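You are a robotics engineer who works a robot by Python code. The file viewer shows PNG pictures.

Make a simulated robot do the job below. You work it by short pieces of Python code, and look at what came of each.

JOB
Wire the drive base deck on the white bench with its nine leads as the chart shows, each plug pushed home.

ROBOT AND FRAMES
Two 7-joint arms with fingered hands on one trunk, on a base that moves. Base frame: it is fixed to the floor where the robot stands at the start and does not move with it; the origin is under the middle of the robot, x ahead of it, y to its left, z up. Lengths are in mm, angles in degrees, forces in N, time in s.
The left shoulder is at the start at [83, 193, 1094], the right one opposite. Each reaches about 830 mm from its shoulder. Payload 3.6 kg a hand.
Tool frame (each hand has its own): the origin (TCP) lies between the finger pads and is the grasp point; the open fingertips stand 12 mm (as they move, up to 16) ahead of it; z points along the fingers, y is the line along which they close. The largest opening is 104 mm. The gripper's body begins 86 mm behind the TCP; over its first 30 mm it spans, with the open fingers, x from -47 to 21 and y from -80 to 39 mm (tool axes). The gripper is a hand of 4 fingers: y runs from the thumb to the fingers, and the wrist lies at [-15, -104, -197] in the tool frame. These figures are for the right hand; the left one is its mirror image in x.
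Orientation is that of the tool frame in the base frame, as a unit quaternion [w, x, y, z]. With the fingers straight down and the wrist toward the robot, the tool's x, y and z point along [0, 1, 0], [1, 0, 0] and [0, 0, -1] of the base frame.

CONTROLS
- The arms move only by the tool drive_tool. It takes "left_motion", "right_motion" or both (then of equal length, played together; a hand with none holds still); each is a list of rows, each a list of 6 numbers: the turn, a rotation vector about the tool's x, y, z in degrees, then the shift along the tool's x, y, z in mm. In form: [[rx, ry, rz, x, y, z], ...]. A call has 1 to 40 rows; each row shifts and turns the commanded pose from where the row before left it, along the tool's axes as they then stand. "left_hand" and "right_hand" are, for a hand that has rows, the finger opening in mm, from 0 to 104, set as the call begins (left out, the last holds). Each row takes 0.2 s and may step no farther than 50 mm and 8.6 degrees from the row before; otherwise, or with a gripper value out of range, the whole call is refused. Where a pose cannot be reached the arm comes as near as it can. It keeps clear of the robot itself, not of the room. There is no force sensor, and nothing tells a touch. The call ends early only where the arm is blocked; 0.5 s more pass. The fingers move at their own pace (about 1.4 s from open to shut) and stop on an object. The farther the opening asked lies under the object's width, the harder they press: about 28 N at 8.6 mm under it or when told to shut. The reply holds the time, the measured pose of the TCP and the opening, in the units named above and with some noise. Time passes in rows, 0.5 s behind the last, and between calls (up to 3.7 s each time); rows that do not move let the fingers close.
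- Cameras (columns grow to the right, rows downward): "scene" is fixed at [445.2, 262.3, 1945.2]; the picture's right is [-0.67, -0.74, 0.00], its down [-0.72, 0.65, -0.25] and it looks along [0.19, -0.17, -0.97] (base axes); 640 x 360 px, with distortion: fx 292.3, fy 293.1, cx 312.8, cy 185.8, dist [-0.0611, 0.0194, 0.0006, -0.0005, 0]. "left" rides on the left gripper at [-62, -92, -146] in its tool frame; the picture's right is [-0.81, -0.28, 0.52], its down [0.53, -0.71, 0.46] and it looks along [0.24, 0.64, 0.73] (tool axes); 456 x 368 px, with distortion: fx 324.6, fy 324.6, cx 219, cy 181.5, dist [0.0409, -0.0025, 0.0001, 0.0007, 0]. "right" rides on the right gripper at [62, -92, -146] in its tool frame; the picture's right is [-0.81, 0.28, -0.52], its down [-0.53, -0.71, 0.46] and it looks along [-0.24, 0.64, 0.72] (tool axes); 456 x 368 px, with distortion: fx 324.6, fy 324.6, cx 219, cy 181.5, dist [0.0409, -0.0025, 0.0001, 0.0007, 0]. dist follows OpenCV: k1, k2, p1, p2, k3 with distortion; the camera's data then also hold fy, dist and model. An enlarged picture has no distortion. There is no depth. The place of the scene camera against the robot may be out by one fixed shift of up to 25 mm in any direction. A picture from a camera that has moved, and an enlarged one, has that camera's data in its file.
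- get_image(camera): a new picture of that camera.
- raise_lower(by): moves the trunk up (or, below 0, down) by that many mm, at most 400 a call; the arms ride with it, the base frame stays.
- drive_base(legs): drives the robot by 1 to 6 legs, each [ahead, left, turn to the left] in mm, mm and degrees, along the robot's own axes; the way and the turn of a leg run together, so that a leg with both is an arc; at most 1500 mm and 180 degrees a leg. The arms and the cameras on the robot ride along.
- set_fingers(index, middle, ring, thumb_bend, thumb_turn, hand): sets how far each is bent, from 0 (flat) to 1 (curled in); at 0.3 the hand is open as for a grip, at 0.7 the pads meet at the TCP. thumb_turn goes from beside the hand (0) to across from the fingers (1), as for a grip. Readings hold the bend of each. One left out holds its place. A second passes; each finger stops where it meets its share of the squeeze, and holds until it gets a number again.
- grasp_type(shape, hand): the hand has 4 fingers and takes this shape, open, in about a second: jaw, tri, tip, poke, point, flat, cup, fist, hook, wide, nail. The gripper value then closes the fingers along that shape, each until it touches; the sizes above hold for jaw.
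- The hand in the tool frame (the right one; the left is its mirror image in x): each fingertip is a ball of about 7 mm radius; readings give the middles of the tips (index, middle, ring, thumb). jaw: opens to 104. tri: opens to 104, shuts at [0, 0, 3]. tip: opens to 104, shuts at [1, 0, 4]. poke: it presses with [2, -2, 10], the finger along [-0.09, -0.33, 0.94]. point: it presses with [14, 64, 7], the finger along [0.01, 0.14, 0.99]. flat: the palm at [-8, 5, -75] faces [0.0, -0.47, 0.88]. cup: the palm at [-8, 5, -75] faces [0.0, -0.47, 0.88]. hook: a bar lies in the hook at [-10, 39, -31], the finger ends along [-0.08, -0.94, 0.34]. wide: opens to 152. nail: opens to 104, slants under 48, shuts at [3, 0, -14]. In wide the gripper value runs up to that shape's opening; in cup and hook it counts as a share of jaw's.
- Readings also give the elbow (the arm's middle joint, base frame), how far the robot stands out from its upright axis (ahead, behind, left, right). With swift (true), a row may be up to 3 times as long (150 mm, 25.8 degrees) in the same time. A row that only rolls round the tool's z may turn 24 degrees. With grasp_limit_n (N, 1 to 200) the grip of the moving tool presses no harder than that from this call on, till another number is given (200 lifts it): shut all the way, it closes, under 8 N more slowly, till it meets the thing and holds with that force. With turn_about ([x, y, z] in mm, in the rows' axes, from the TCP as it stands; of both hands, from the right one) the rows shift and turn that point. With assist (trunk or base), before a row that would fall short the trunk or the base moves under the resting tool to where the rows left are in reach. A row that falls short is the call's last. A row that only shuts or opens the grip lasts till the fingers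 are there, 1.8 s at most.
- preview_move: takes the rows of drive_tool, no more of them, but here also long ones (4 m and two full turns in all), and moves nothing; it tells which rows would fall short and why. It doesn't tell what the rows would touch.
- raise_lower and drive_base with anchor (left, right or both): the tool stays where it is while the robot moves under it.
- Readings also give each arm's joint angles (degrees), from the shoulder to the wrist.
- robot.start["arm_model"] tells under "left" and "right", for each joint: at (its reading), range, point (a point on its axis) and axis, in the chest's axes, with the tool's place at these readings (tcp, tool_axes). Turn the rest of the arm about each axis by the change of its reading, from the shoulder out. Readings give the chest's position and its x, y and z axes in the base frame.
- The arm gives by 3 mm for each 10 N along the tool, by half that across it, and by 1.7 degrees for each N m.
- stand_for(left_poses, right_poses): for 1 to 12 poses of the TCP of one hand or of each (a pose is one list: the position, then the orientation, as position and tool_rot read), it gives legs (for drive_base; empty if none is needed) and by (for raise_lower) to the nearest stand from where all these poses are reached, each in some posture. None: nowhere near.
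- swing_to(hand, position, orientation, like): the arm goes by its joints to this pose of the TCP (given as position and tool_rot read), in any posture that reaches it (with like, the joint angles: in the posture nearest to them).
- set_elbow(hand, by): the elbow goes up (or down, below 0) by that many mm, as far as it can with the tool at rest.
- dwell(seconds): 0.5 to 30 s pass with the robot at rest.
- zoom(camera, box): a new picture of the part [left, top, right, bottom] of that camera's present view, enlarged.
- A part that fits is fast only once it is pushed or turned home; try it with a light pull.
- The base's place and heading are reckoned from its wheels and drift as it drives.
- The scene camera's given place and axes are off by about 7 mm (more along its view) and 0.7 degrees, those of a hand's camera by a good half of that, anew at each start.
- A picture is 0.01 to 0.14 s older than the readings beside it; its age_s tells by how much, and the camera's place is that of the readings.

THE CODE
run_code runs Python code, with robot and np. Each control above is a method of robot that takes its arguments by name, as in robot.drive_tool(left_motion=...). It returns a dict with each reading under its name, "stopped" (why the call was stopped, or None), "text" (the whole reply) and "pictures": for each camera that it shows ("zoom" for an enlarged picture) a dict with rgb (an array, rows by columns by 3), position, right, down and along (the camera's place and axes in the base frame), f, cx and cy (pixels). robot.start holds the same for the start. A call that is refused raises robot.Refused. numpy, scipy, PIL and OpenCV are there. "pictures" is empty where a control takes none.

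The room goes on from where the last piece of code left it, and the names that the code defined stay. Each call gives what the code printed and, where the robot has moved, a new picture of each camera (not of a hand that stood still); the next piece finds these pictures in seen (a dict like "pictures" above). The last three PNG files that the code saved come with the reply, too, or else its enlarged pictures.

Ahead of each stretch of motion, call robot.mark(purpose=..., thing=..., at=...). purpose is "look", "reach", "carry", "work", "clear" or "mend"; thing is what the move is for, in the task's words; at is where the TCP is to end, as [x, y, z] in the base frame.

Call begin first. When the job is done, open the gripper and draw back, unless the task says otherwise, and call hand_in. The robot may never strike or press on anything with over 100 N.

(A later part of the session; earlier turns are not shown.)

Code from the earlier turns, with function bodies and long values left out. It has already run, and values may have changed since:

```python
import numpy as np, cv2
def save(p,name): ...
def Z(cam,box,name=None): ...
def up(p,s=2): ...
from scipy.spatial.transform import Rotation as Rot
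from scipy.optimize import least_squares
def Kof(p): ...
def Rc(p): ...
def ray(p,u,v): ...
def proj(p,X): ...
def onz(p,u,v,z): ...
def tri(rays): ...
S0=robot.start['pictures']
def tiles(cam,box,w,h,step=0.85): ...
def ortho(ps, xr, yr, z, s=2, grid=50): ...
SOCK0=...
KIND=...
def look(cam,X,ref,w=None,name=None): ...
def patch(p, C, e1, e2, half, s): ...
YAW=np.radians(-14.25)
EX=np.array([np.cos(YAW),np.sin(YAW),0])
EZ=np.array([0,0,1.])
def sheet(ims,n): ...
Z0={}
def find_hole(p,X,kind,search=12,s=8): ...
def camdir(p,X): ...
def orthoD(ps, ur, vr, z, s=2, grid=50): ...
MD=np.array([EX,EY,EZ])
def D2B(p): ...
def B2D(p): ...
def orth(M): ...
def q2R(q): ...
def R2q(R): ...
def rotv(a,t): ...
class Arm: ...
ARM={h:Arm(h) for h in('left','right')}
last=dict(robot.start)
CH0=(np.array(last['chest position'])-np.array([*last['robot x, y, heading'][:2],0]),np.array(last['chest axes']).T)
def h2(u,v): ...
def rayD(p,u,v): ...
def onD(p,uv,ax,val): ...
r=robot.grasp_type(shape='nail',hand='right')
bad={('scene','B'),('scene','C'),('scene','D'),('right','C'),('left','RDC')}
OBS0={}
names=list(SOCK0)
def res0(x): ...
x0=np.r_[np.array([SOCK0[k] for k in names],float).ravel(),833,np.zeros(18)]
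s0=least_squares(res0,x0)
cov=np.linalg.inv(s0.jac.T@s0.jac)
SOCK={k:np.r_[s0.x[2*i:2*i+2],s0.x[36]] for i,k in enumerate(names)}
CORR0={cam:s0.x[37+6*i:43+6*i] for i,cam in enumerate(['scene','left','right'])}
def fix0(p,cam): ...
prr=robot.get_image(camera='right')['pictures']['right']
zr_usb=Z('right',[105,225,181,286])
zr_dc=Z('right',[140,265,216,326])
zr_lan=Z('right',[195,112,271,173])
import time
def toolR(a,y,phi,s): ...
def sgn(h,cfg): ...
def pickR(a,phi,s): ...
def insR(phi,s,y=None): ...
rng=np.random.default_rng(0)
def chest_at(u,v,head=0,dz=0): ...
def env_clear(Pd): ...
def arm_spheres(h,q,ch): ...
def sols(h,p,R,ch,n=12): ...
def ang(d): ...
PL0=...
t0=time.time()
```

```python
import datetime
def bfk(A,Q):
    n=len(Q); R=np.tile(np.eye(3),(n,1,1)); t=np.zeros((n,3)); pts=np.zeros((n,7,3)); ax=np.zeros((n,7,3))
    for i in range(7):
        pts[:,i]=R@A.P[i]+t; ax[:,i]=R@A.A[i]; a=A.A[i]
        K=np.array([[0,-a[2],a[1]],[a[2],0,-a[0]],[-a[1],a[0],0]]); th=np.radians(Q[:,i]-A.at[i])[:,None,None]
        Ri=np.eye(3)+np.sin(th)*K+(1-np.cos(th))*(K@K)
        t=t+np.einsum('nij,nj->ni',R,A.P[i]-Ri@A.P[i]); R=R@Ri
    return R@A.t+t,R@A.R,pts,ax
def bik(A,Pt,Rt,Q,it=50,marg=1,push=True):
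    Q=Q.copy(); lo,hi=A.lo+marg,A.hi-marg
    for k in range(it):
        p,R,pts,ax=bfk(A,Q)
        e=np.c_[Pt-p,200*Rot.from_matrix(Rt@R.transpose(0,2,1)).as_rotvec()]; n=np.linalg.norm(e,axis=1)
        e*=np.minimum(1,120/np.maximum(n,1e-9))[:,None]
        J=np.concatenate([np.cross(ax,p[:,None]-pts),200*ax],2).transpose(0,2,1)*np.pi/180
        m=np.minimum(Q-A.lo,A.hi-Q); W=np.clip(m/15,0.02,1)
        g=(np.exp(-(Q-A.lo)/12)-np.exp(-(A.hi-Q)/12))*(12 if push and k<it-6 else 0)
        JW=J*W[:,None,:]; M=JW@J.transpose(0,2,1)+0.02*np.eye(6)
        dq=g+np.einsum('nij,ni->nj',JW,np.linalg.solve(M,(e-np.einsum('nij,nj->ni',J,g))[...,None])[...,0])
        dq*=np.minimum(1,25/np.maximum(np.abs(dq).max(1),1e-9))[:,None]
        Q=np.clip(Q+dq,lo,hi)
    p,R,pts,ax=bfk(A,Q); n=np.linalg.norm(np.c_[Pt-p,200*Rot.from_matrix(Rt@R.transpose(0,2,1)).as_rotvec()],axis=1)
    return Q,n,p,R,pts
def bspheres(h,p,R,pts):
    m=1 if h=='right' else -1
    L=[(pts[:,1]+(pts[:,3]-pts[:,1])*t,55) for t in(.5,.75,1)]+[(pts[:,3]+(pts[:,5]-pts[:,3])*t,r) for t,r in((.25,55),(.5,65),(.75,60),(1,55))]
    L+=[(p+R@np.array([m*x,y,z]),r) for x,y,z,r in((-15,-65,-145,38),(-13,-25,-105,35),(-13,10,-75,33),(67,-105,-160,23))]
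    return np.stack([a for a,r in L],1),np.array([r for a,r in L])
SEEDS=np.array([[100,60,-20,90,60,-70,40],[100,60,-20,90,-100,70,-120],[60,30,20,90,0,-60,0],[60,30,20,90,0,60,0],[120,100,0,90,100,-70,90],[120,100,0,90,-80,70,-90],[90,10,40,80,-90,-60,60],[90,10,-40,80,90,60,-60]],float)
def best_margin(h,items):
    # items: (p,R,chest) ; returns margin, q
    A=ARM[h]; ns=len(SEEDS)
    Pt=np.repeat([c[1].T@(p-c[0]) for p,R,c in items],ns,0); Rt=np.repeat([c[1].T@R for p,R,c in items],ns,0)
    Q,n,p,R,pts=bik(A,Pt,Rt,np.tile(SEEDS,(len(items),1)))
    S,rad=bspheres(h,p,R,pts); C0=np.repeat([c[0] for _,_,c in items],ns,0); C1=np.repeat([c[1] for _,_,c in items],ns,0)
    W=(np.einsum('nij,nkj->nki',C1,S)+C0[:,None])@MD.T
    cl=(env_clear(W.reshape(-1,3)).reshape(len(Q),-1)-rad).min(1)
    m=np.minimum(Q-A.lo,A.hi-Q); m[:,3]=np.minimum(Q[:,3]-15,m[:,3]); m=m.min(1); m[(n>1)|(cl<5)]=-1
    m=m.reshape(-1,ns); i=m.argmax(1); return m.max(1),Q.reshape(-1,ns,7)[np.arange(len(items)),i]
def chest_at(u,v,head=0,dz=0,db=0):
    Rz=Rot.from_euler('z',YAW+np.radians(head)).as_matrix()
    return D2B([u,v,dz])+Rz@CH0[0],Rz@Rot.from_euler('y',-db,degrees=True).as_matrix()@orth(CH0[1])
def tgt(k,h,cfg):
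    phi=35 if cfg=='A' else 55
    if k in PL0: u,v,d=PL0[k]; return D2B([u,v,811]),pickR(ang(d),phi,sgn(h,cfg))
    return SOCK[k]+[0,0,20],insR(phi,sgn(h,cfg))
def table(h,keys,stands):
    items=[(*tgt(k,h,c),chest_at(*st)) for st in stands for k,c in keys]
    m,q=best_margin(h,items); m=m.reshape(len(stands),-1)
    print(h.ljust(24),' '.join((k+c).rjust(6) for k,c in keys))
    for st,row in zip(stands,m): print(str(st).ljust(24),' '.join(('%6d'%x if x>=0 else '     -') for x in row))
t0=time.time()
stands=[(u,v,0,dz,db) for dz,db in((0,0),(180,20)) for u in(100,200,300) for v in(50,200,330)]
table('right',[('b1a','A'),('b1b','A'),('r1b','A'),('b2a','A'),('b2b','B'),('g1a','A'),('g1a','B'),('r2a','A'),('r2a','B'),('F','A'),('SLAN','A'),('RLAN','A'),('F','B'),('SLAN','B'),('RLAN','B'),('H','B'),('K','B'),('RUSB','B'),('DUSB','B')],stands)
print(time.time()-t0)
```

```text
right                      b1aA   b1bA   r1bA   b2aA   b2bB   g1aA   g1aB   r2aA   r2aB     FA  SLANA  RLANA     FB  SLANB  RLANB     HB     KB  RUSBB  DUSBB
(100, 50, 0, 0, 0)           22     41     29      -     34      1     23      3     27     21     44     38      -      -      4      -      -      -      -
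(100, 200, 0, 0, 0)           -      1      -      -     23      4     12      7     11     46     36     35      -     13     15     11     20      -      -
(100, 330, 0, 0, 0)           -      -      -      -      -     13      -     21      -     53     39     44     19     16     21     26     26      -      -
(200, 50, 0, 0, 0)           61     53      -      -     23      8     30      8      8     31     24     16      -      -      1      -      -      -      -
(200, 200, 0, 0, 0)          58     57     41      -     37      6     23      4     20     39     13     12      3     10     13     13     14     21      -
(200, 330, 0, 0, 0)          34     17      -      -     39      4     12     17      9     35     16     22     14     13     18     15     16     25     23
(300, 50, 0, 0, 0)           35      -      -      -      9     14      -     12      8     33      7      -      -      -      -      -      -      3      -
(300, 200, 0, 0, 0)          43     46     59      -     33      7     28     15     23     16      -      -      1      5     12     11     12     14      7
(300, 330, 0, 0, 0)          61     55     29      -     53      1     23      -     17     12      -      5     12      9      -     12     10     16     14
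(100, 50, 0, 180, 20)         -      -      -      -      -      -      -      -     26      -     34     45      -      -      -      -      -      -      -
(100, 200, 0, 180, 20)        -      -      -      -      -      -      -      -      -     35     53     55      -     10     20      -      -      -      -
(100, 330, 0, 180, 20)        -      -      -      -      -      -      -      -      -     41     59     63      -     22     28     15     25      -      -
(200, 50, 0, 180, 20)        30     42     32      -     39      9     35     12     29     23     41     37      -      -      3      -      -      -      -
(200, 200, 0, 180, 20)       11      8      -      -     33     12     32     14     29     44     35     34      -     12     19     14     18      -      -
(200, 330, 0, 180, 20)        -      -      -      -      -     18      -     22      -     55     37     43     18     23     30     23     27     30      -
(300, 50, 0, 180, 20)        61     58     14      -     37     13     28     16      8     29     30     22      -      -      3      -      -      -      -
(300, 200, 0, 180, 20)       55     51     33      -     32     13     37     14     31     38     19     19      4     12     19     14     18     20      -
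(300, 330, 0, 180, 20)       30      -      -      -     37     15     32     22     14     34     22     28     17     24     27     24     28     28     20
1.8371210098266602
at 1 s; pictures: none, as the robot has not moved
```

```python
stands=[(u,v,hd,dz,db) for dz,db in((180,20),) for u in(220,300) for v in(110,220,320) for hd in (0,-20)]
table('left',[(k,c) for k in('g2a','g2b','b3a','b3b','r3a','r4a') for c in 'AB']+[(k,c) for k in('E','LLAN','K','DUSB') for c in 'AB'],stands)
table('right',[(k,c) for k in('g2a','g2b','b3a','b3b','r3a','r4a') for c in 'AB']+[(k,c) for k in('E','LLAN','K','DUSB') for c in 'AB'],stands)
table('right',[(k,'B') for k in('b1a','b1b','b2a','b2b','r1a','r1b','g1a','g1b','r2a','r2b','F','G','H','RUSB','SLAN','RLAN')],stands)
```

```text
left                       g2aA   g2aB   g2bA   g2bB   b3aA   b3aB   b3bA   b3bB   r3aA   r3aB   r4aA   r4aB     EA     EB  LLANA  LLANB     KA     KB  DUSBA  DUSBB
(220, 110, 0, 180, 20)       14     12     13     27     27      -     40      -      -      -      -      -     54     24     38     30     51      6     50     10
(220, 110, -20, 180, 20)     21     17     19     23     42      -     41      -      -      -     13      -     44     31     34     27     37     17     61     27
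(220, 220, 0, 180, 20)       12     18     12     15     31      -     32      -      -      -      -      -     37     15     32     21     37      -     42      -
(220, 220, -20, 180, 20)     17     19     17     16     32      -     34     15     17     22     25      -     38     22     24     24     43      9     59     23
(220, 320, 0, 180, 20)       10      9     10      5     22      -     24      2      -      -     10      -     34      -      -     12     22      -     28      -
(220, 320, -20, 180, 20)     16     16     16     15     25      -     26     24      -     34     14     13     33     15      8     16     44      -     54      -
(300, 110, 0, 180, 20)       14     29     14     30     40      -     38      -      -     15     21      -     38     24     29     27     35      8     54     20
(300, 110, -20, 180, 20)     23     25     21     28     42      -     35     13      -     35     31      -     31     28     28     18     24     14     42     26
(300, 220, 0, 180, 20)       14     17     14     34     29      -     31     21     25     30     13     27     34     15     20     22     42      -     50      -
(300, 220, -20, 180, 20)     19     15     19     15     31     14     31     31     45     28     20     22     24     19     16     22     29      8     40     18
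(300, 320, 0, 180, 20)       14      6     15      1     21     19     24     24      -     29     12     18     36      4      5     12     27      -     37      -
(300, 320, -20, 180, 20)     19     14     20     12     23     28     24     33      -     29     17     16     25     11     11     14     41      -     45      8
right                      g2aA   g2aB   g2bA   g2bB   b3aA   b3aB   b3bA   b3bB   r3aA   r3aB   r4aA   r4aB     EA     EB  LLANA  LLANB     KA     KB  DUSBA  DUSBB
(220, 110, 0, 180, 20)        -      -      -      -      -      -      -      -      -      -      -      -     27      -     22      -     51      5     28      -
(220, 110, -20, 180, 20)      -      -      -      -      -      -      -      -      -      -      -      -      1      -      1      -     29      -      -      -
(220, 220, 0, 180, 20)        -      -      -      -      -      -      -      -      -      -      -      -     43      -     39      -     51     19     42      -
(220, 220, -20, 180, 20)      -      -      -      -      -      -      -      -      -      -      -      -     20      -     21      -     40      -      3      -
(220, 320, 0, 180, 20)        -     14      -     23      -      -      -      2      -      -      -      -     51     13     33      4     56     26     51      8
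(220, 320, -20, 180, 20)      -      -      -      -      -      -      -      -      -      -      -      -     33      -     35      -     47     19     13      -
(300, 110, 0, 180, 20)        -      -      -      -      -      -      -      -      -      -      -      -     32      -     24      -     35      8     36      -
(300, 110, -20, 180, 20)      -      -      -      -      -      -      -      -      -      -      -      -     12      -      8      -     38      -     12      -
(300, 220, 0, 180, 20)        -      -      -     11      -      -      -      -      -      -      -      -     39      -     31      -     34     19     50      3
(300, 220, -20, 180, 20)      -      -      -      -      -      -      -      -      -      -      -      -     29      -     27      -     48     11     29      -
(300, 320, 0, 180, 20)        -     23      -     30      -      -      -     10      -      -      -      -     34     12     22      4     40     27     54     20
(300, 320, -20, 180, 20)      -      -      -      7      -      -      -      -      -      -      -      -     42      -     33      -     53     19     38      -
right                      b1aB   b1bB   b2aB   b2bB   r1aB   r1bB   g1aB   g1bB   r2aB   r2bB     FB     GB     HB  RUSBB  SLANB  RLANB
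(220, 110, 0, 180, 20)        -     37     40     42     32     38     36     36     26      -      -      -      -      -      1     10
(220, 110, -20, 180, 20)      -     18     26     24      -     13     30     25     33      -      -      -      -      -      -      -
(220, 220, 0, 180, 20)       18     42     43     37     38     43     33     29     29      -      -     11     15     16     14     21
(220, 220, -20, 180, 20)      -     25      4      -      -      -     19      2      6      -      -      -      -      -      3     15
(220, 320, 0, 180, 20)       14     45     18      -     30     24     21     10      -      -     16     19     23     34     22     29
(220, 320, -20, 180, 20)      -      8      -      -      -      -      -      -      -      -      -      2     11      -     18     22
(300, 110, 0, 180, 20)       26     31     38     35     29     36     26     25     31      -      -      -      3      6      1     10
(300, 110, -20, 180, 20)      -     28     38     41     23     32     35     35     24      -      -      -      -      -      -      4
(300, 220, 0, 180, 20)       33     40     33     32     37     38     37     37     30      -      5     10     15     19     13     21
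(300, 220, -20, 180, 20)     20     37     44     44     33     39     33     29     30      -      -      -      4      -      8     18
(300, 320, 0, 180, 20)       37     36     33     36     36     37     33     29     23      -     16     20     23     27     24     28
(300, 320, -20, 180, 20)     23     43     30     15     37     34     23     21      -      -      6     13     17     18     21     25
at 1 s; pictures: none, as the robot has not moved
```

```python
robot.mark(purpose='reach',thing='working height at the bench',at=[396.7,-219.2,1290])
r=robot.raise_lower(by=170); print(r['text']); last.update(r)
print('handle',onD(S0['scene'],(215,321),1,690),onD(S0['scene'],(232,314),1,635),onD(S0['scene'],(246,349),1,635))
print('door foot',onD(S0['scene'],(262,279),2,0),onD(S0['scene'],(298,358),2,0),onD(S0['scene'],(262,271),2,0))
```

```text
t: 3.5
left_position: [516.8, 104.5, 1288.4]
left_tool_rot: [-0.001, 0.707, 0.707, -0.002]
left_gripper_width: 103.7
left_shape: jaw
left_bend: [0.3, 0.3, 0.3, 0.3, 0.97]
left_fingertips: [[-6.5, 57.9, 3.6], [10.9, 58.5, 4.3], [27.5, 59.9, 0.0], [0.2, -59.3, 1.9]]
left_joint angles: [104.9, 26.0, -46.0, 97.5, 56.2, -114.9, 50.4]
left_elbow: [327.3, 312.5, 1286.7]
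right_position: [396.7, -219.4, 1290.5]
right_tool_rot: [0.0, 0.707, 0.707, -0.003]
right_gripper_width: 103.7
right_shape: nail
right_bend: [0.3, 0.93, 0.95, 0.3, 0.97]
right_fingertips: [[0.0, 58.4, 2.1], [-8.3, -4.2, -46.5], [-25.2, -6.9, -54.5], [0.5, -60.3, 2.0]]
right_joint angles: [14.0, 131.4, 29.7, 123.0, 109.6, -60.3, 51.9]
right_elbow: [69.1, -419.9, 1486.0]
trunk travel left (down, up): [-495.0, 41.0]
robot x, y, heading: [-1.9, -2.3, 0.0]
stands out: [594.0, 260.0, 387.0, 495.0]
chest position: [17.7, 0.2, 1278.9]
chest axes: [[0.9604, 0.0, -0.2788], [0.0, 1.0, 0.0001], [0.2788, -0.0001, 0.9604]]
handle [ 350.81  690.   1049.62] [ 345.82  635.   1060.57] [ 245.95  635.   1072.31]
door foot [423.49 701.23   0.  ] [-94.61 709.52   0.  ] [468.07 679.75   0.  ]
at 4 s; pictures: scene, right, left
```

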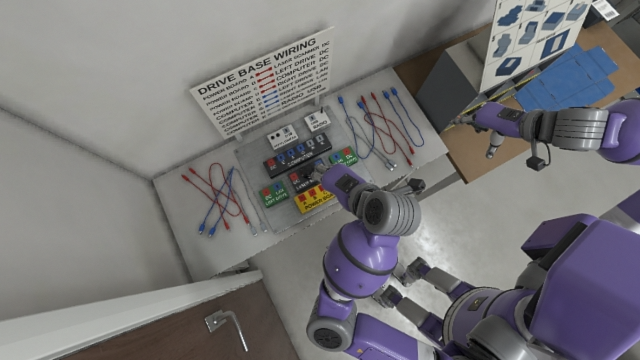

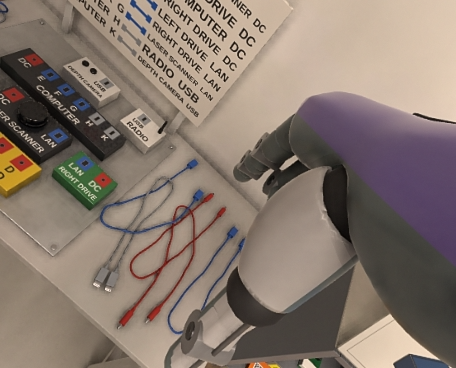

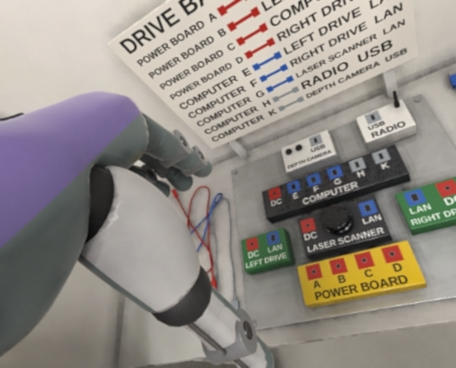

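```python
def pose(h,r=None):
    r=r or last; return np.array(r[h+'_position'],float),q2R(r[h+'_tool_rot'])
def show_mount(h,p,r=None):
    t,R=pose(h,r); print(h,(p['position']-t)@R,(R.T@Rc(p)).T.ravel()*100)
for h in('left','right'):
    show_mount(h,S0[h],robot.start); show_mount(h,seen[h])
VIEWS=[]   # dict(cam,pos,R,stand,obs{k:dir})
for cam in ('scene','left','right'):
    VIEWS.append(dict(cam=cam,pos=np.array(S0[cam]['position']),R=Rc(S0[cam]),stand=0,obs={k:d for (c,k),d in OBS0.items() if c==cam}))
def observe(cam,ref,keys=None,search=10,minsc=0.93,stand=0,socks=None,fixf=None,verbose=True):
    socks=socks or SOCK; obs={}; H,W=ref['rgb'].shape[:2]; info=[]
    for k in (keys or names):
        X=socks[k]
        if (X-ref['position'])@ref['along']<50: continue
        u,v=proj(ref,X)
        if not(8<u<W-8 and 8<v<H-8): continue
        p=look(cam,X,ref); pf=fixf(p,cam) if fixf else p
        try: Xn,sc,ar=find_hole(pf,X,KIND[k],search)
        except Exception as e: continue
        a0={'dc':33,'lan':118,'usb':76}[KIND[k]]
        if sc>minsc and abs(ar/a0-1)<0.17: obs[k]=camdir(pf,Xn); info.append('%s(%.1f,%.1f)'%(k,*B2D(Xn-X)[:2]))
    if verbose: print(cam,' '.join(info))
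    if obs: VIEWS.append(dict(cam=cam,pos=np.array(p['position']),R=Rc(p),stand=stand,obs=obs))
    return obs
for h in('left','right'): observe(h,seen[h])
for zz in(1400,1450,1500,1550,1600):
    print(zz,onz(seen['scene'],520,246,zz),onz(seen['scene'],575,201,zz),onz(seen['scene'],584,215,zz),onz(seen['scene'],545,270,zz))
save(up(Z('scene',[440,170,640,360])),'a.png')
```

```text
left [ -62.29  -89.41 -145.56] [-81.17 -27.4   51.59  53.14 -71.29  45.76  24.24  64.56  72.42]
left [ -60.61  -92.02 -144.83] [-81.09 -27.28  51.77  53.12 -71.41  45.59  24.54  64.47  72.4 ]
right [  64.1  -92.9 -144.7] [-81.15  27.36 -51.64 -53.09 -71.44  45.59 -24.42  64.41  72.49]
right [  63.88  -93.42 -146.18] [-81.24  27.29 -51.53 -53.09 -71.16  46.01 -24.11  64.74  72.3 ]
left A(-1.9,1.1) B(-1.8,1.1) C(-1.7,1.0) D(-1.6,1.1) LDC(-2.0,1.2) LLAN(-2.1,1.2) SDC(-1.8,1.3) SLAN(-1.5,1.3) RLAN(-1.3,1.3) CDC(-1.7,1.5) E(-1.6,1.5) F(-1.6,1.6) G(-1.4,1.5) H(-1.4,1.5) K(-1.2,1.4) DUSB(-1.4,1.8) RUSB(-0.9,1.7)
right D(1.4,0.6) SDC(1.8,1.3) SLAN(1.9,1.0) RLAN(2.0,0.7) RDC(1.8,0.5) CDC(2.6,1.9) E(2.6,1.7) F(2.6,1.6) G(2.6,1.4) H(2.7,1.3) K(2.7,0.9) DUSB(3.6,1.9) RUSB(3.5,1.2)
1400 [ 201.99  -43.81 1400.  ] [ 179.02 -197.09 1400.  ] [ 150.25 -187.31 1400.  ] [ 141.76  -44.5  1400.  ]
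1450 [ 224.3   -15.74 1450.  ] [ 203.43 -154.96 1450.  ] [ 177.3  -146.08 1450.  ] [ 169.59  -16.36 1450.  ]
1500 [ 246.6    12.34 1500.  ] [ 227.84 -112.83 1500.  ] [ 204.35 -104.84 1500.  ] [ 197.41   11.78 1500.  ]
1550 [ 268.91   40.41 1550.  ] [ 252.25  -70.7  1550.  ] [ 231.4   -63.61 1550.  ] [ 225.24   39.91 1550.  ]
1600 [ 291.21   68.48 1600.  ] [ 276.67  -28.57 1600.  ] [ 258.45  -22.38 1600.  ] [ 253.07   68.05 1600.  ]
at 4 s; pictures: a.png
```

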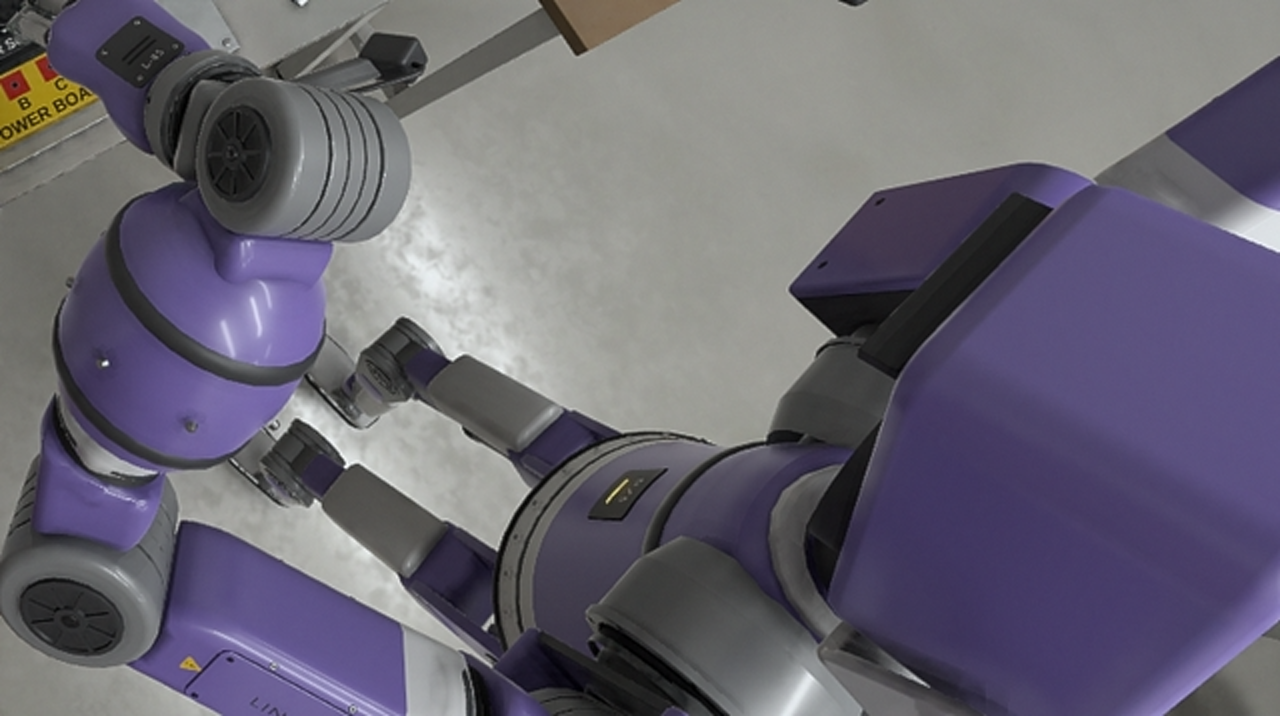

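```python
VIEWS[1]['tool']=pose('left',robot.start);VIEWS[2]['tool']=pose('right',robot.start);VIEWS[3]['tool']=pose('left');VIEWS[4]['tool']=pose('right')
print(prr['position'],S0['right']['position'])
def nominal(h):
    m=1 if h=='right' else -1
    return np.array([62.*m,-92,-146]),orth(np.array([[-.812,.2735*m,-.516*m],[-.531*m,-.713,.458],[-.243*m,.646,.724]]).T)
for hyp in('cam','tool'):
    def res1(x):
        S=np.c_[x[:36].reshape(18,2),np.full(18,x[36])]; c={cam:x[37+6*i:43+6*i] for i,cam in enumerate(['scene','left','right'])}
        out=[]
        for V in VIEWS:
            cam=V['cam']; o,R=V['pos'],V['R']
            if hyp=='tool' and cam!='scene':
                t,Rt=V['tool']; a,b=nominal(cam); o,R=t+Rt@a,Rt@b
            o=o+R@c[cam][:3]; R=R@Rot.from_rotvec(np.radians(c[cam][3:])).as_matrix()
            for k,d in V['obs'].items():
                q=(S[names.index(k)]-o)@R; out+=list((q[:2]/q[2]-d)*q[2]/0.1)
        out+=list(c['scene']/[14,14,15,.4,.4,.4])+list(c['left']/[2,2,2.5,.25,.25,.25])+list(c['right']/[2,2,2.5,.25,.25,.25])
        return np.array(out)
    s1=least_squares(res1,s0.x); print(hyp,np.sqrt(np.mean(s1.fun[:-18]**2)),s1.x[36]); print(s1.x[37:].reshape(3,6)); print(np.linalg.norm(s1.x[20:22]-s1.x[30:32])/5)
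RT1=tiles('right',[80,140,270,350],76,61); LT1=tiles('left',[150,170,240,300],76,61)
ST2=tiles('scene',[135,60,460,290],106,60)
save(orthoD(RT1,(480,970),(-360,30),808,2.2),'a.png')
```

```text
[ 303.7 -155.1 1267.6] [ 303.8 -155.1 1267.6]
cam 2.5345008656174493 842.1543851155209
[[17.99 20.95 11.54  0.91 -0.61 -0.1 ]
 [ 1.57  6.2   1.16  0.94  0.22 -0.52]
 [ 6.53 -5.1  -3.45 -0.47 -0.   -0.23]]
43.90140272556021
tool 1.679722540235332 845.9779676008075
[[ 11.76 -16.21  -0.86  -1.34  -0.41   0.08]
 [ -1.41  -3.74  -3.79  -0.43  -0.24   0.39]
 [ -3.22   2.19   0.89   0.34  -0.39   0.33]]
43.82573973864931
at 4 s; pictures: a.png
```

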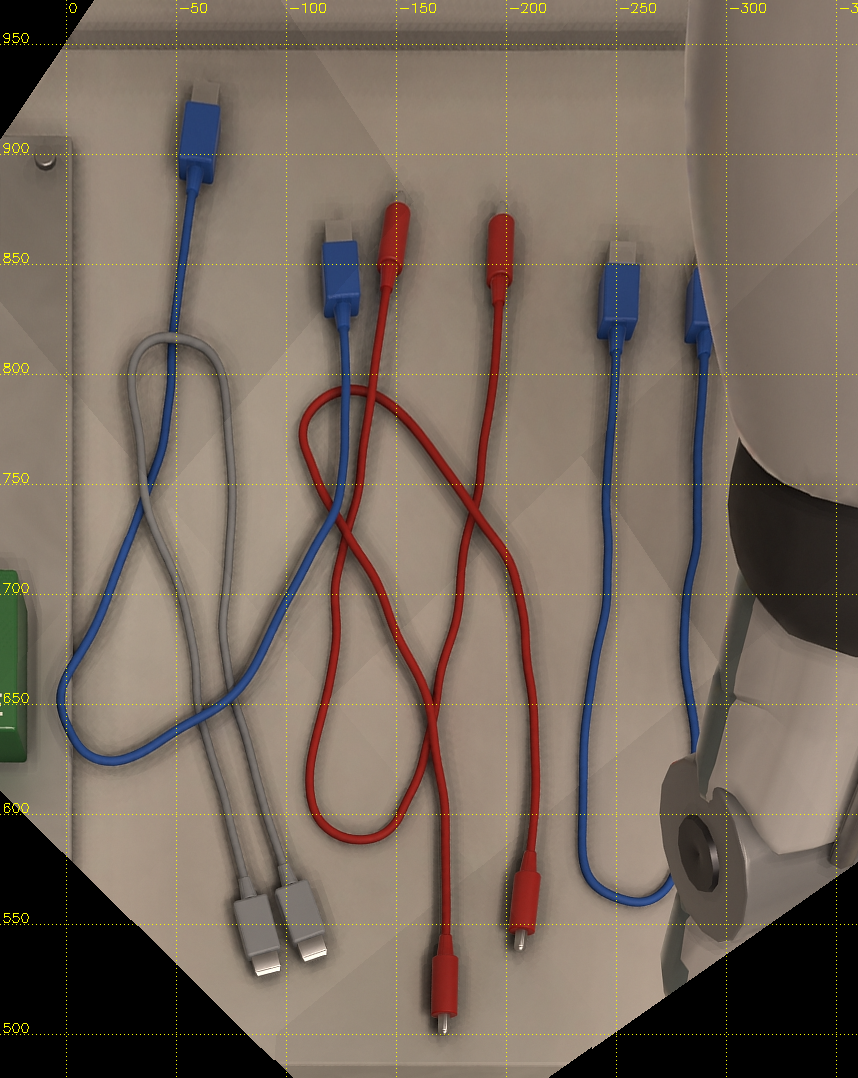

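```python
nv=len(VIEWS)
def res2(x):
    S=np.c_[x[:36].reshape(18,2),np.full(18,x[36])]; out=[]
    for i,V in enumerate(VIEWS):
        c=x[37+6*i:43+6*i]; o=V['pos']+c[:3]; R=V['R']@Rot.from_rotvec(np.radians(c[3:])).as_matrix()
        for k,d in V['obs'].items():
            q=(S[names.index(k)]-o)@R; out+=list((q[:2]/q[2]-d)*q[2]/0.08)
        out+=list(c/([14,14,15,.4,.4,.4] if V['cam']=='scene' else [2.5,2.5,2.5,.3,.3,.3]))
    out.append((np.linalg.norm(S[10]-S[15])-220)/0.02)
    return np.array(out)
s2=least_squares(res2,np.r_[s0.x[:37],np.zeros(6*nv)]); print(np.sqrt(np.mean(s2.fun**2)),s2.x[36]); print(s2.x[37:].reshape(-1,6))
SOCK={k:np.r_[s2.x[2*i:2*i+2],s2.x[36]] for i,k in enumerate(names)}
e=SOCK['CDC']-SOCK['K']+SOCK['LDC']-SOCK['RDC']; print('yaw',np.degrees(np.arctan2(-e[0],e[1])))
e/=np.linalg.norm(e); ex=np.cross(e,EZ); 
for k in names: print(k,B2D(SOCK[k]),np.round([(SOCK[k]-SOCK['G'])@ex,(SOCK[k]-SOCK['G'])@e],2))
CH0=(np.array(last['chest position'])-np.array([*last['robot x, y, heading'][:2],0]),np.array(last['chest axes']).T)
stands=[(u,v,hd,0,0) for u in(280,320,360) for v in(270,310) for hd in (0,10)]
table('right',[(k,'B') for k in('b1a','b1b','b2a','b2b','r1a','r1b','g1a','g1b','r2a','g2a','g2b','F','G','H','K','RUSB','DUSB','SLAN','RLAN')],stands)
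```

```text
0.4915013893714335 839.0699601908398
[[-1.51 -5.49 -4.49 -0.55 -0.09 -0.01]
 [-2.2   0.59 -0.14 -0.11  0.01  0.12]
 [-0.3   0.76  0.28 -0.06 -0.12 -0.06]
 [ 0.82 -1.82 -0.05 -0.07  0.01  0.16]
 [ 1.73  0.65  0.04 -0.27 -0.24 -0.04]]
yaw -14.346437135919782
A [588.6  289.37 839.07] [-184.94   87.97]
B [588.5  245.45 839.07] [-184.97   44.05]
C [588.49 201.4  839.07] [-184.9     0.01]
D [588.38 157.4  839.07] [-184.94  -43.99]
LDC [673.75 402.22 839.07] [-99.98 200.96]
LLAN [673.71 354.27 839.07] [-99.94 153.02]
SDC [678.58 279.27 839.07] [-94.94  78.03]
SLAN [678.34 167.28 839.07] [-95.   -33.97]
RLAN [673.24  92.26 839.07] [ -99.96 -108.99]
RDC [673.2   44.29 839.07] [ -99.93 -156.97]
CDC [773.59 333.08 839.07] [ -0.03 132.  ]
E [773.48 289.07 839.07] [-0.06 87.99]
F [773.45 245.06 839.07] [-0.01 43.98]
G [773.39 201.09 839.07] [0. 0.]
H [773.24 157.03 839.07] [ -0.08 -44.05]
K [773.17 113.09 839.07] [ -0.08 -88.  ]
DUSB [868.23 217.91 839.07] [94.81 16.98]
RUSB [868.16  97.91 839.07] [  94.94 -103.02]
right                      b1aB   b1bB   b2aB   b2bB   r1aB   r1bB   g1aB   g1bB   r2aB   g2aB   g2bB     FB     GB     HB     KB  RUSBB  DUSBB  SLANB  RLANB
(280, 270, 0, 0, 0)          29     45     41     31     41     42     29     25     22      4     16     12     16     19     22     29      -     18     25
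(280, 270, 10, 0, 0)         35     34     31     37     34     34     31     31     17     20     29     15     18     22     25     27     22     19     26
(280, 310, 0, 0, 0)          27     48     31     16     39     35     24     20      -     15     24     16     18     22     26     30     15     22     28
(280, 310, 10, 0, 0)         37     33     37     29     33     34     30     26     11     28     36     17     21     25     29     30     23     22     29
(320, 270, 0, 0, 0)          36     44     40     43     41     45     34     31     29     11     20     11     16     19     23     23     14     18     25
(320, 270, 10, 0, 0)         35     29     28     33     29     27     32     34     21     23     30     13     17     21     25     27     20     18     25
(320, 310, 0, 0, 0)          38     45     43     35     43     46     30     27     21     19     27     15     18     22     26     26     20     23     28
(320, 310, 10, 0, 0)         36     27     33     40     28     29     30     32     17     30     37     16     20     24     28     30     20     23     25
(360, 270, 0, 0, 0)          35     40     33     33     39     38     38     35     29     15     23     11     14     20     23     24     14     17     26
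(360, 270, 10, 0, 0)         32     27     26     31     27     26     33     36     25     25     32     12     16     21     24     27     17     18     25
(360, 310, 0, 0, 0)          38     37     33     34     38     38     35     31     27     23     30     14     19     22     26     27     18     23     25
(360, 310, 10, 0, 0)         33     27     31     37     26     27     31     34     21     32     39     16     20     24     28     30     20     22     21
at 4 s; pictures: none, as the robot has not moved
```

```python
DECK={'A':(-185,88),'B':(-185,44),'C':(-185,0),'D':(-185,-44),'LDC':(-100,201),'LLAN':(-100,153),'SDC':(-95,78),'SLAN':(-95,-34),'RLAN':(-100,-109),'RDC':(-100,-157),'CDC':(0,132),'E':(0,88),'F':(0,44),'G':(0,0),'H':(0,-44),'K':(0,-88),'DUSB':(95,17),'RUSB':(95,-103)}
G0=SOCK['G'].copy(); SOCK_start=dict(SOCK)
robot.mark(purpose='reach',thing='stand before the deck',at=[748,-66,1290])
r=robot.drive_base(legs=[[370,228,-7.35]]); print(r['text']); last.update(r)
```

```text
t: 6.6
left_position: [909.7, 244.8, 1288.9]
left_tool_rot: [0.001, 0.752, 0.659, -0.002]
left_gripper_width: 103.7
left_shape: jaw
left_bend: [0.3, 0.3, 0.3, 0.3, 0.97]
left_fingertips: [[-6.5, 57.9, 3.6], [10.9, 58.5, 4.3], [27.5, 59.9, 0.0], [0.2, -59.3, 1.9]]
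left_joint angles: [105.1, 26.0, -46.0, 97.5, 56.3, -115.0, 50.5]
left_elbow: [747.0, 478.0, 1285.7]
right_position: [748.8, -59.6, 1291.6]
right_tool_rot: [0.001, 0.753, 0.658, -0.001]
right_gripper_width: 103.7
right_shape: nail
right_bend: [0.3, 0.93, 0.95, 0.3, 0.97]
right_fingertips: [[0.0, 58.4, 2.1], [-8.3, -4.2, -46.5], [-25.2, -6.9, -54.5], [0.5, -60.3, 2.0]]
right_joint angles: [14.2, 131.3, 29.6, 123.1, 109.4, -60.3, 52.0]
right_elbow: [398.7, -212.5, 1486.2]
trunk travel left (down, up): [-495.0, 41.0]
robot x, y, heading: [383.7, 210.8, -7.5]
stands out: [594.0, 260.0, 387.0, 495.0]
chest position: [400.1, 207.9, 1277.5]
chest axes: [[0.9519, -0.1266, -0.2789], [0.1318, 0.9913, -0.0002], [0.2765, -0.0365, 0.9603]]
at 7 s; pictures: scene, right, left
```

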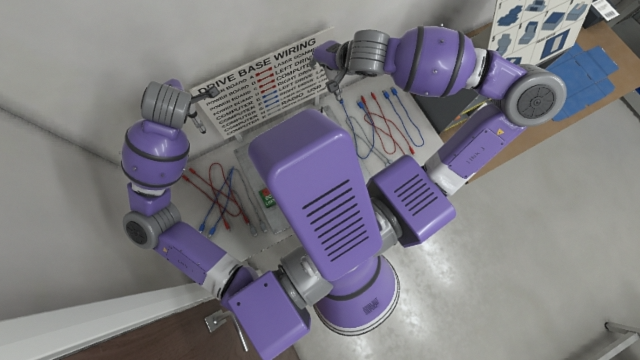

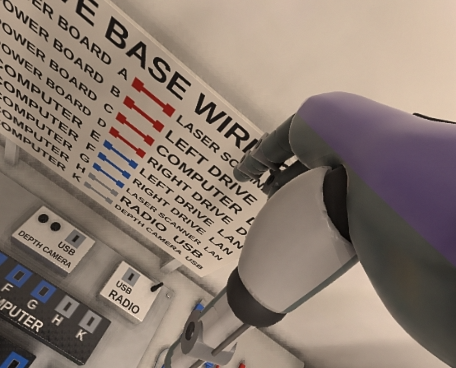

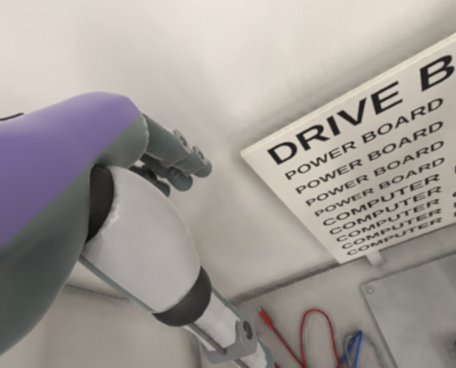

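```python
from scipy.spatial.transform import Slerp, RotationSpline
from scipy.interpolate import CubicSpline, PchipInterpolator
def chest(r=None):
    r=r or last; return np.array(r['chest position'],float),orth(np.array(r['chest axes']).T)
def rang(Ra,Rb): return np.degrees(np.linalg.norm(Rot.from_matrix(Ra.T@Rb).as_rotvec()))
def make_path(way,vmax=40,wmax=7.5,n=None,ease=True,nmin=1):
    # way: list of (p,R); returns poses after each row (smooth curve through the waypoints)
    P=np.array([w[0] for w in way],float); Rs=[w[1] for w in way]
    d=np.array([max(np.linalg.norm(P[i+1]-P[i])/vmax,rang(Rs[i],Rs[i+1])/wmax,1e-3) for i in range(len(P)-1)]); s=np.r_[0,np.cumsum(d)]
    fp=PchipInterpolator(s,P) if len(P)>2 else (lambda t: P[0]+np.outer(t/s[-1],P[1]-P[0]))
    fr=Slerp(s,Rot.from_matrix(Rs))
    tt=np.linspace(0,s[-1],400); pp=fp(tt); rr=fr(tt)
    c=np.r_[0,np.cumsum(np.maximum(np.maximum(np.linalg.norm(np.diff(pp,axis=0),axis=1)/vmax,np.degrees((rr[:-1].inv()*rr[1:]).magnitude())/wmax),1e-9))]
    if n is None: n=max(nmin,int(np.ceil(c[-1]+(1.2 if ease and c[-1]>2 else 0))))
    w=np.ones(n)
    if ease and n>=4: w[0]=w[-1]=0.55; w[1]=w[-2]=0.9
    f=np.cumsum(w)/w.sum(); t=np.clip(np.interp(f*c[-1],c,tt),0,s[-1])
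    return list(zip(fp(t),fr(t).as_matrix()))
def to_rows(start,poses):
    rows=[];p,R=start
    for p2,R2 in poses:
        rows.append([*np.degrees(Rot.from_matrix(R.T@R2).as_rotvec()),*(R.T@(p2-p))]); p,R=p2,R2
    return [[round(float(x),3) for x in r] for r in rows]
def sim(h,poses,q=None,other=None,verbose=True):
    A=ARM[h]; ch=chest(); q=np.array(last[h+'_joint angles'] if q is None else q,float); out=[]
    for p,R in poses:
        Q,n,pp,RR,pts=bik(A,(ch[1].T@(p-ch[0]))[None],(ch[1].T@R)[None],q[None],it=10,push=True)
        q=Q[0]; S,rad=bspheres(h,pp,RR,pts); W=S[0]@ch[1].T+ch[0]
        cl=env_clear(W@MD.T)-rad; out.append((q,n[0],cl.min(),cl.argmin(),W))
    if verbose:
        print(h,'rows',len(poses),'max err %.1f'%max(o[1] for o in out),'min clear %.0f (sphere %d)'%min((o[2],o[3]) for o in out),'min margin %.0f'%min(np.minimum(o[0]-A.lo,A.hi-o[0]).min() for o in out),'end',np.round(q),'elbow',np.round(B2D(out[-1][4][2])))
    return out
def RD(y,z):
    # tool axes from deck-axes directions
    z=D2B(z);z/=np.linalg.norm(z);y=D2B(y);y=y-z*(y@z);y/=np.linalg.norm(y);return np.array([np.cross(y,z),y,z]).T
def aim(h,campos,target,ydir,pix):
    a,b=nominal(h); dt=b@np.array([(pix[0]-219)/324.6,(pix[1]-181.5)/324.6,1]); dt/=np.linalg.norm(dt)
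    d=D2B(np.array(target)-np.array(campos)); d/=np.linalg.norm(d); y=D2B(ydir)
    R=Rot.align_vectors([d,y/np.linalg.norm(y)],[dt,[0,1,0]],weights=[1e4,1])[0].as_matrix()
    return D2B(campos)-R@a,R
Lp=aim('left',(650,560,1330),(730,190,840),(0.5,-0.85,0.2),(345,150))
print(B2D(Lp[0]),(MD@Lp[1]).T)
Lpath=make_path([pose('left'),Lp]); o=sim('left',Lpath)
PHI=55
Rp=pickR(ang(3),PHI,1); pre=D2B([815,-128,900])
Rpath=make_path([pose('right'),(pre,Rp)]); o=sim('right',Rpath)
for x in o: print(np.round(x[0]),round(x[1],1),round(x[2]))
print(robot.preview_move(right_motion=to_rows(pose('right'),Rpath))['text'])
print(robot.preview_move(left_motion=to_rows(pose('left'),Lpath))['text'])
```

```text
[ 741.37  500.13 1182.72] [[ 0.88  0.47 -0.07]
 [ 0.47 -0.88  0.03]
 [-0.05 -0.06 -1.  ]]
left rows 11 max err 0.0 min clear -70 (sphere 1) min margin 14 end [100.  57. -62. 105. 109. -77. -18.] elbow [ 495.  762. 1264.]
right rows 15 max err 39.8 min clear 116 (sphere 10) min margin 1 end [-65. 108.  40. 108.  21. -68. 171.] elbow [ 529. -164. 1268.]
[ 14. 128.  29. 126. 103. -61.  58.] 0.0 178
[ 14. 124.  25. 130.  95. -61.  68.] 0.0 163
[ 14. 120.  21. 134.  85. -62.  78.] 0.0 150
[ 14. 115.  16. 137.  75. -64.  87.] 0.0 141
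[ 13. 111.  11. 138.  65. -67.  96.] 0.0 137
[ 12. 106.   7. 139.  55. -69. 103.] 0.0 136
[ 10. 101.   3. 139.  47. -72. 110.] 0.0 136
[  7.  97.   0. 138.  39. -74. 116.] 0.0 137
[ -2.  95.   4. 135.  32. -74. 124.] 0.0 140
[-15.  98.   8. 132.  27. -72. 137.] 0.0 145
[-28. 101.  14. 128.  23. -71. 149.] 0.0 150
[-41. 103.  21. 123.  21. -70. 159.] 0.0 154
[-57. 104.  34. 117.  20. -70. 166.] 0.0 146
[-65. 106.  39. 111.  20. -69. 171.] 12.5 132
[-65. 108.  40. 108.  21. -68. 171.] 39.8 116
every row is in reach
right fingertips at the last pose, as now bent (base frame): [[747.0, -381.0, 897.0], [724.0, -313.0, 932.0], [707.0, -307.0, 930.0], [770.0, -265.0, 897.0]]
every row is in reach
left fingertips at the last pose, as now bent (base frame): [[850.0, 245.0, 1182.0], [867.0, 248.0, 1180.0], [883.0, 251.0, 1183.0], [827.0, 360.0, 1180.0]]
at 7 s; pictures: scene
```

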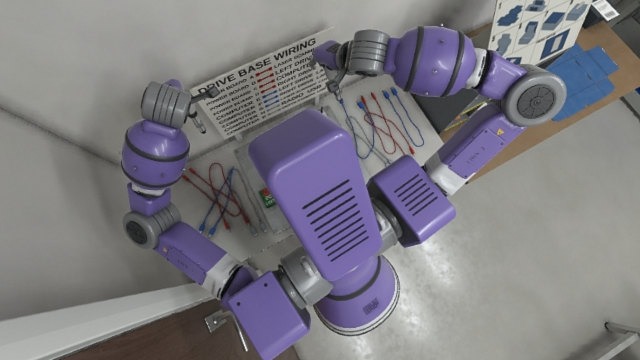

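```python
def all_sols(h,p,R,n=150,push=False,ch=None):
    A=ARM[h]; ch=ch or chest(); Q=rng.uniform(A.lo*.9,A.hi*.9,(n,7)); Q[:,3]=rng.uniform(50,120,n)
    Q,e,pp,RR,pts=bik(A,np.tile(ch[1].T@(p-ch[0]),(n,1)),np.tile(ch[1].T@R,(n,1,1)),Q,it=60,push=push)
    S,rad=bspheres(h,pp,RR,pts); W=(S@ch[1].T+ch[0])@MD.T
    cl=(env_clear(W.reshape(-1,3)).reshape(n,-1)-rad).min(1); m=np.minimum(Q-A.lo,A.hi-Q).min(1); k=e<0.5
    return Q[k],m[k],cl[k],W[k][:,2]
def list_sols(h,p,R,minm=4):
    Q,m,cl,el=all_sols(h,p,R,300); keep=[]
    for i in np.argsort(-m):
        if m[i]>minm and all(np.abs(Q[i]-Q[j]).max()>22 for j in keep): keep.append(i)
    for i in sorted(keep,key=lambda i:(Q[i][5]>0,el[i][2])): print('  ',np.round(Q[i]),'m%.0f cl%.0f'%(m[i],cl[i]),'elbow',np.round(el[i]))
for nm,(p,R) in [('b1b',tgt('b1b','right','B')),('RLAN',tgt('RLAN','right','B')),('F',tgt('F','right','B')),('g1a',tgt('g1a','right','B'))]:
    print(nm); list_sols('right',p,R)
print('left park'); list_sols('left',*Lp)
```

```text
b1b
   [ 23.  11.  22.  84. -24. -54.  92.] m34 cl29 elbow [447.  51. 972.]
   [ 32.  -4.  43.  84. -29. -46.  70.] m19 cl29 elbow [484. 128. 978.]
   [ 19.  30.  -1.  84. -14. -61. 116.] m53 cl29 elbow [ 438.  -39. 1003.]
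   [ 45. -14.  64.  84. -30. -37.  48.] m9 cl29 elbow [ 532.  179. 1007.]
   [ 59. -18.  84.  84. -26. -30.  23.] m5 cl29 elbow [ 579.  202. 1049.]
   [ 24.  47. -25.  84.  -4. -64. 137.] m35 cl29 elbow [ 459. -102. 1057.]
   [ 73. -17. 104.  84. -15. -25.  -6.] m6 cl29 elbow [ 621.  202. 1097.]
   [ 35.  57. -48.  84.   4. -64. 151.] m21 cl29 elbow [ 487. -127. 1100.]
   [ 82. -13. 118.  84.  -3. -23. -31.] m10 cl29 elbow [ 648.  189. 1133.]
   [ 53.  62. -75.  84.  10. -63. 163.] m9 cl29 elbow [ 516. -136. 1137.]
   [ 90.  -8. 131.  84.  11. -24. -57.] m15 cl29 elbow [ 668.  165. 1167.]
   [ 24.   8.  26.  84. 155.  53. -92.] m9 cl29 elbow [452.  65. 971.]
   [  34.   -6.   46.   84.  150.   44. -114.] m14 cl29 elbow [491. 138. 981.]
   [  47.  -15.   67.   84.  150.   36. -136.] m8 cl29 elbow [ 540.  184. 1014.]
   [  96.   54. -141.   84. -158.   56.   12.] m6 cl29 elbow [ 596. -106. 1213.]
RLAN
   [  3.   8. -29. 115. -61. -89.  11.] m26 cl70 elbow [337.  74. 964.]
   [ -5. -13. -12. 115. -73. -67.   2.] m10 cl70 elbow [288. 176. 979.]
   [  19.   27.  -51.  115.  -44. -110.   27.] m5 cl70 elbow [426.  -7. 986.]
   [  10.   18.  -38.  115.  126.  100. -162.] m10 cl70 elbow [376.  30. 969.]
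F
   [  34.   -6.  -44.   79.  -55. -101.   22.] m14 cl70 elbow [485. 174. 984.]
   [  92.   -3. -131.   79.   49. -104.   86.] m11 cl70 elbow [ 668.  182. 1178.]
   [  35.   -5.  -46.   79.  127.  101. -158.] m14 cl70 elbow [489. 171. 985.]
   [  94.   -4. -134.   79. -128.  102.  -92.] m13 cl70 elbow [ 669.  190. 1186.]
g1a
   [  21.   59.  -24.   70.   95. -103.  -93.] m12 cl29 elbow [ 448. -143. 1102.]
   [  81.   10.  123.   70. -106.  -95. -167.] m5 cl29 elbow [ 654.   65. 1130.]
   [ 32.  66. -47.  70. 108. -94. -95.] m21 cl29 elbow [ 468. -156. 1135.]
   [ 48.  69. -74.  70. 118. -86. -98.] m29 cl29 elbow [ 489. -160. 1161.]
   [  65.   70.  -98.   70.  127.  -81. -102.] m34 cl29 elbow [ 509. -159. 1180.]
   [  83.   67. -125.   70.  138.  -76. -107.] m22 cl29 elbow [ 534. -151. 1199.]
   [ 68.   4. 102.  70.  96. 111.  12.] m4 cl29 elbow [ 620.   88. 1074.]
   [ 18.  54. -14.  70. -92. 108.  87.] m7 cl29 elbow [ 440. -132. 1084.]
   [ 26.  63. -37.  70. -77.  97.  86.] m18 cl29 elbow [ 459. -152. 1122.]
   [ 82.  10. 124.  70.  73.  94.  14.] m21 cl29 elbow [ 655.   63. 1133.]
   [ 40.  68. -61.  70. -66.  90.  83.] m25 cl29 elbow [ 480. -159. 1150.]
   [ 55.  70. -83.  70. -58.  84.  81.] m31 cl29 elbow [ 497. -160. 1169.]
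   [  71.   69. -108.   70.  -49.   79.   77.] m36 cl29 elbow [ 517. -157. 1187.]
   [  87.   66. -132.   70.  -38.   74.   71.] m15 cl29 elbow [ 541. -148. 1204.]
left park
   [  74.   37.  -20.  105.   88. -105.  -14.] m10 cl-16 elbow [ 543.  697. 1159.]
   [ 86.  51. -43. 105. 101. -88. -15.] m27 cl-58 elbow [ 512.  746. 1220.]
   [104.  58. -67. 105. 111. -75. -19.] m39 cl-72 elbow [ 491.  764. 1275.]
   [-60. 120.  91. 105. 118. -66. -23.] m6 cl-74 elbow [ 479.  768. 1316.]
   [124.  60. -94. 105. 120. -65. -24.] m39 cl-74 elbow [ 476.  767. 1325.]
   [-42. 122.  68. 105. 128. -58. -29.] m24 cl-70 elbow [ 468.  762. 1361.]
   [ 145.   56. -122.  105.  134.  -54.  -33.] m25 cl-65 elbow [ 464.  756. 1382.]
   [-26. 128.  46. 105. 142. -50. -39.] m19 cl-65 elbow [ 460.  744. 1410.]
   [ 80.  45. -32. 105. -84.  95. 166.] m6 cl-43 elbow [ 524.  729. 1192.]
   [ 95.  55. -55. 105. -74.  80. 163.] m9 cl-67 elbow [ 500.  758. 1249.]
   [113.  60. -80. 105. -65.  70. 159.] m13 cl-74 elbow [ 483.  767. 1299.]
   [ 139.   58. -113.  105.  -51.   58.  150.] m22 cl-69 elbow [ 467.  761. 1364.]
   [-37. 123.  61. 105. -48.  56. 148.] m24 cl-67 elbow [ 465.  758. 1375.]
   [-17. 136.  30. 105. -21.  45. 128.] m11 cl-68 elbow [ 457.  717. 1454.]
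at 7 s; pictures: none, as the robot has not moved
```

```python
def left_free(uv):
    # free part of the left camera's picture
    return (uv[...,0]>235)&(uv[...,0]<452)&(uv[...,1]>4)&(uv[...,1]<330)
A=ARM['left']; ch=chest(); a,b=nominal('left'); q_now=np.array(last['left_joint angles'])
SP=np.array([SOCK[k] for k in names]+[D2B([600,0,806]),D2B([850,0,806])])
def score_left(Q):
    p,R,pts,ax=bfk(A,Q); S,rad=bspheres('left',p,R,pts); W=(S@ch[1].T+ch[0])@MD.T
    cl=(env_clear(W.reshape(-1,3)).reshape(len(Q),-1)-rad).min(1)
    pw=p@ch[1].T+ch[0]; Rw=ch[1]@R; cp=pw+Rw@a; cR=Rw@b
    c=np.einsum('nkj,nji->nki',SP[None]-cp[:,None],cR); uv=c[...,:2]/np.maximum(c[...,2:],1)*324.6+[219,181.5]
    out=np.maximum(0,np.maximum(np.maximum(240-uv[...,0],uv[...,0]-448),np.maximum(8-uv[...,1],uv[...,1]-330))).mean(1)
    d=cp-SOCK['G']; dist=np.linalg.norm(d,axis=1); el=np.degrees(np.arcsin(d[:,2]/dist))
    pd=pw@MD.T; allp=np.concatenate([W,pd[:,None]],1); rr=np.r_[rad,45]
    keep=np.minimum((np.maximum(allp[...,1]-500,allp[...,2]-1170)-rr).min(1),0)
    tipcl=env_clear(pd)-90
    m=np.minimum(Q-A.lo,A.hi-Q).min(1)
    body=np.minimum((np.linalg.norm(S[:,3:,:2]-[0,0],axis=2)-rad[3:]).min(1)-230,0)
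    return out*3+np.maximum(0,45-cl)*3-keep*2+np.maximum(0,62-el)*3+np.maximum(0,dist-520)*.2+np.maximum(0,12-m)*5+np.maximum(0,-tipcl)*3-body*2+np.abs(Q-q_now).sum(1)*0.08,(out,cl,keep,el,dist,m,pw,Rw,W)
Q=rng.uniform(A.lo,A.hi,(60000,7)); Q[:20000]=np.clip(q_now+rng.normal(0,30,(20000,7)),A.lo,A.hi)
for it in range(25):
    s,_=score_left(Q); top=Q[np.argsort(s)[:200]]; Q=np.clip(np.r_[top,np.repeat(top,25,0)+rng.normal(0,12*0.88**it,(5000,7))],A.lo,A.hi)
s,inf=score_left(Q); i=s.argmin(); print(s[i],np.round(Q[i]),[np.round(x[i],1) for x in inf[:6]],B2D(inf[6][i]),(MD@inf[7][i]).T,np.round(inf[8][i]))
QL=Q[i]; Lp=(inf[6][i],inf[7][i])
def sim_swing(h,q1,q0=None):
    A=ARM[h]; ch=chest(); q0=np.array(last[h+'_joint angles']) if q0 is None else q0
    Q=q0+np.linspace(0,1,12)[:,None]*(q1-q0); p,R,pts,ax=bfk(A,Q); S,rad=bspheres(h,p,R,pts); W=(S@ch[1].T+ch[0])@MD.T
    cl=(env_clear(W.reshape(-1,3)).reshape(len(Q),-1)-rad).min(1); pd=(p@ch[1].T+ch[0])@MD.T
    for x,c in zip(pd,cl): print(np.round(x),round(c),round(env_clear(x)[0]))
sim_swing('left',QL)
ch=chest(); QR,e=ARM['right'].ik(ch[1].T@(pre-ch[0]),ch[1].T@Rp,[21,22,10,90,-20,-58,100]); print(QR,e); sim_swing('right',QR)
```

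```text
15.317919821444251 [ 106.   18.  -59.   96.   89. -103.   50.] [np.float64(0.0), np.float64(77.7), np.float64(0.0), np.float64(77.0), np.float64(569.2), np.float64(12.2)] [ 729.31  314.92 1215.03] [[ 0.37  0.91 -0.19]
 [ 0.83 -0.41 -0.38]
 [-0.42 -0.02 -0.91]] [[ 480.  548. 1278.]
 [ 554.  575. 1280.]
 [ 627.  602. 1283.]
 [ 653.  545. 1320.]
 [ 679.  489. 1357.]
 [ 705.  432. 1394.]
 [ 731.  375. 1430.]
 [ 742.  358. 1368.]
 [ 758.  339. 1317.]
 [ 774.  324. 1277.]
 [ 685.  300. 1412.]]
[ 822.  462. 1289.] 46 119
[ 817.  447. 1281.] 49 119
[ 811.  431. 1273.] 52 121
[ 805.  416. 1265.] 55 125
[ 798.  402. 1258.] 58 130
[ 790.  388. 1251.] 61 137
[ 781.  374. 1244.] 64 144
[ 772.  361. 1237.] 67 153
[ 762.  349. 1231.] 70 163
[ 752.  337. 1225.] 73 173
[ 741.  326. 1220.] 76 184
[ 729.  315. 1215.] 78 196
[ 12.79  22.06  16.19 107.61 -12.34 -74.76  96.37] 0.0
[ 740.  126. 1290.] 181 195
[ 773.   87. 1293.] 157 165
[ 802.   44. 1287.] 136 135
[ 827.    0. 1272.] 120 106
[ 847.  -43. 1247.] 109 85
[ 860.  -82. 1212.] 103 93
[ 867. -115. 1168.] 103 98
[ 868. -140. 1118.] 108 97
[ 862. -155. 1063.] 118 103
[ 851. -158. 1006.] 132 114
[ 835. -149.  951.] 131 130
[ 815. -128.  900.] 118 97
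at 7 s; pictures: none, as the robot has not moved
```

```python
def upd(r,show=('position','tool_rot','gripper_width','fingertips','joint angles','elbow'),hands=('right',)):
    last.update({k:v for k,v in r.items() if k!='pictures'})
    s='t=%s stopped=%s'%(r.get('t'),r.get('stopped'))
    for h in hands:
        p,R=pose(h); s+='\n %s uvz=%s w=%s tips=%s q=%s elbow=%s'%(h,B2D(p),last[h+'_gripper_width'],[last[h+'_fingertips'][i] for i in(0,3)],np.round(last[h+'_joint angles']).astype(int).tolist(),np.round(B2D(last[h+'_elbow'])))
    print(s)
    extra=[l for l in r['text'].split('\n') if not any(l.startswith(x) for x in('t:','left_','right_','trunk','robot x','stands','chest','at '))]
    if extra: print(extra)
    return r
robot.mark(purpose='reach',thing='blue lead, first plug',at=pre.tolist())
upd(robot.grasp_type(shape='tip',hand='right'))
upd(robot.swing_to(hand='right',position=pre.tolist(),orientation=R2q(Rp),like=QR.tolist()))
robot.mark(purpose='look',thing='deck, which the head hides from the scene camera',at=Lp[0].tolist())
upd(robot.swing_to(hand='left',position=Lp[0].tolist(),orientation=R2q(Lp[1]),like=QL.tolist()),hands=('left','right'))
print(last['right_fingertips'],last['right_bend'],last['chest position'])
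```

```text
t=7.5 stopped=None
 right uvz=[ 740.16  126.38 1291.8 ] w=103.7 tips=[[0.0, 58.4, 2.1], [0.5, -60.3, 2.0]] q=[14, 131, 30, 123, 109, -60, 52] elbow=[ 439. -108. 1486.]
t=11.3 stopped=None
 right uvz=[ 815.16 -128.29  900.  ] w=103.8 tips=[[0.0, 58.4, 2.1], [0.5, -60.3, 2.0]] q=[13, 21, 16, 108, -13, -74, 96] elbow=[404. -11. 983.]
t=12.7 stopped=None
 left uvz=[ 730.1  314.7 1215.4] w=103.7 tips=[[-6.5, 57.9, 3.6], [0.2, -59.3, 1.9]] q=[105, 18, -58, 96, 88, -104, 49] elbow=[ 627.  597. 1280.]
 right uvz=[ 815.16 -128.29  900.4 ] w=103.8 tips=[[0.0, 58.4, 2.1], [0.5, -60.3, 2.0]] q=[13, 21, 16, 107, -13, -74, 96] elbow=[403. -10. 983.]
[[0.0, 58.4, 2.1], [-8.3, -4.2, -46.5], [-25.2, -6.9, -54.5], [0.5, -60.3, 2.0]] [0.3, 0.93, 0.95, 0.3, 0.97] [399.7, 208.0, 1277.9]
at 13 s; pictures: scene, right, left
```

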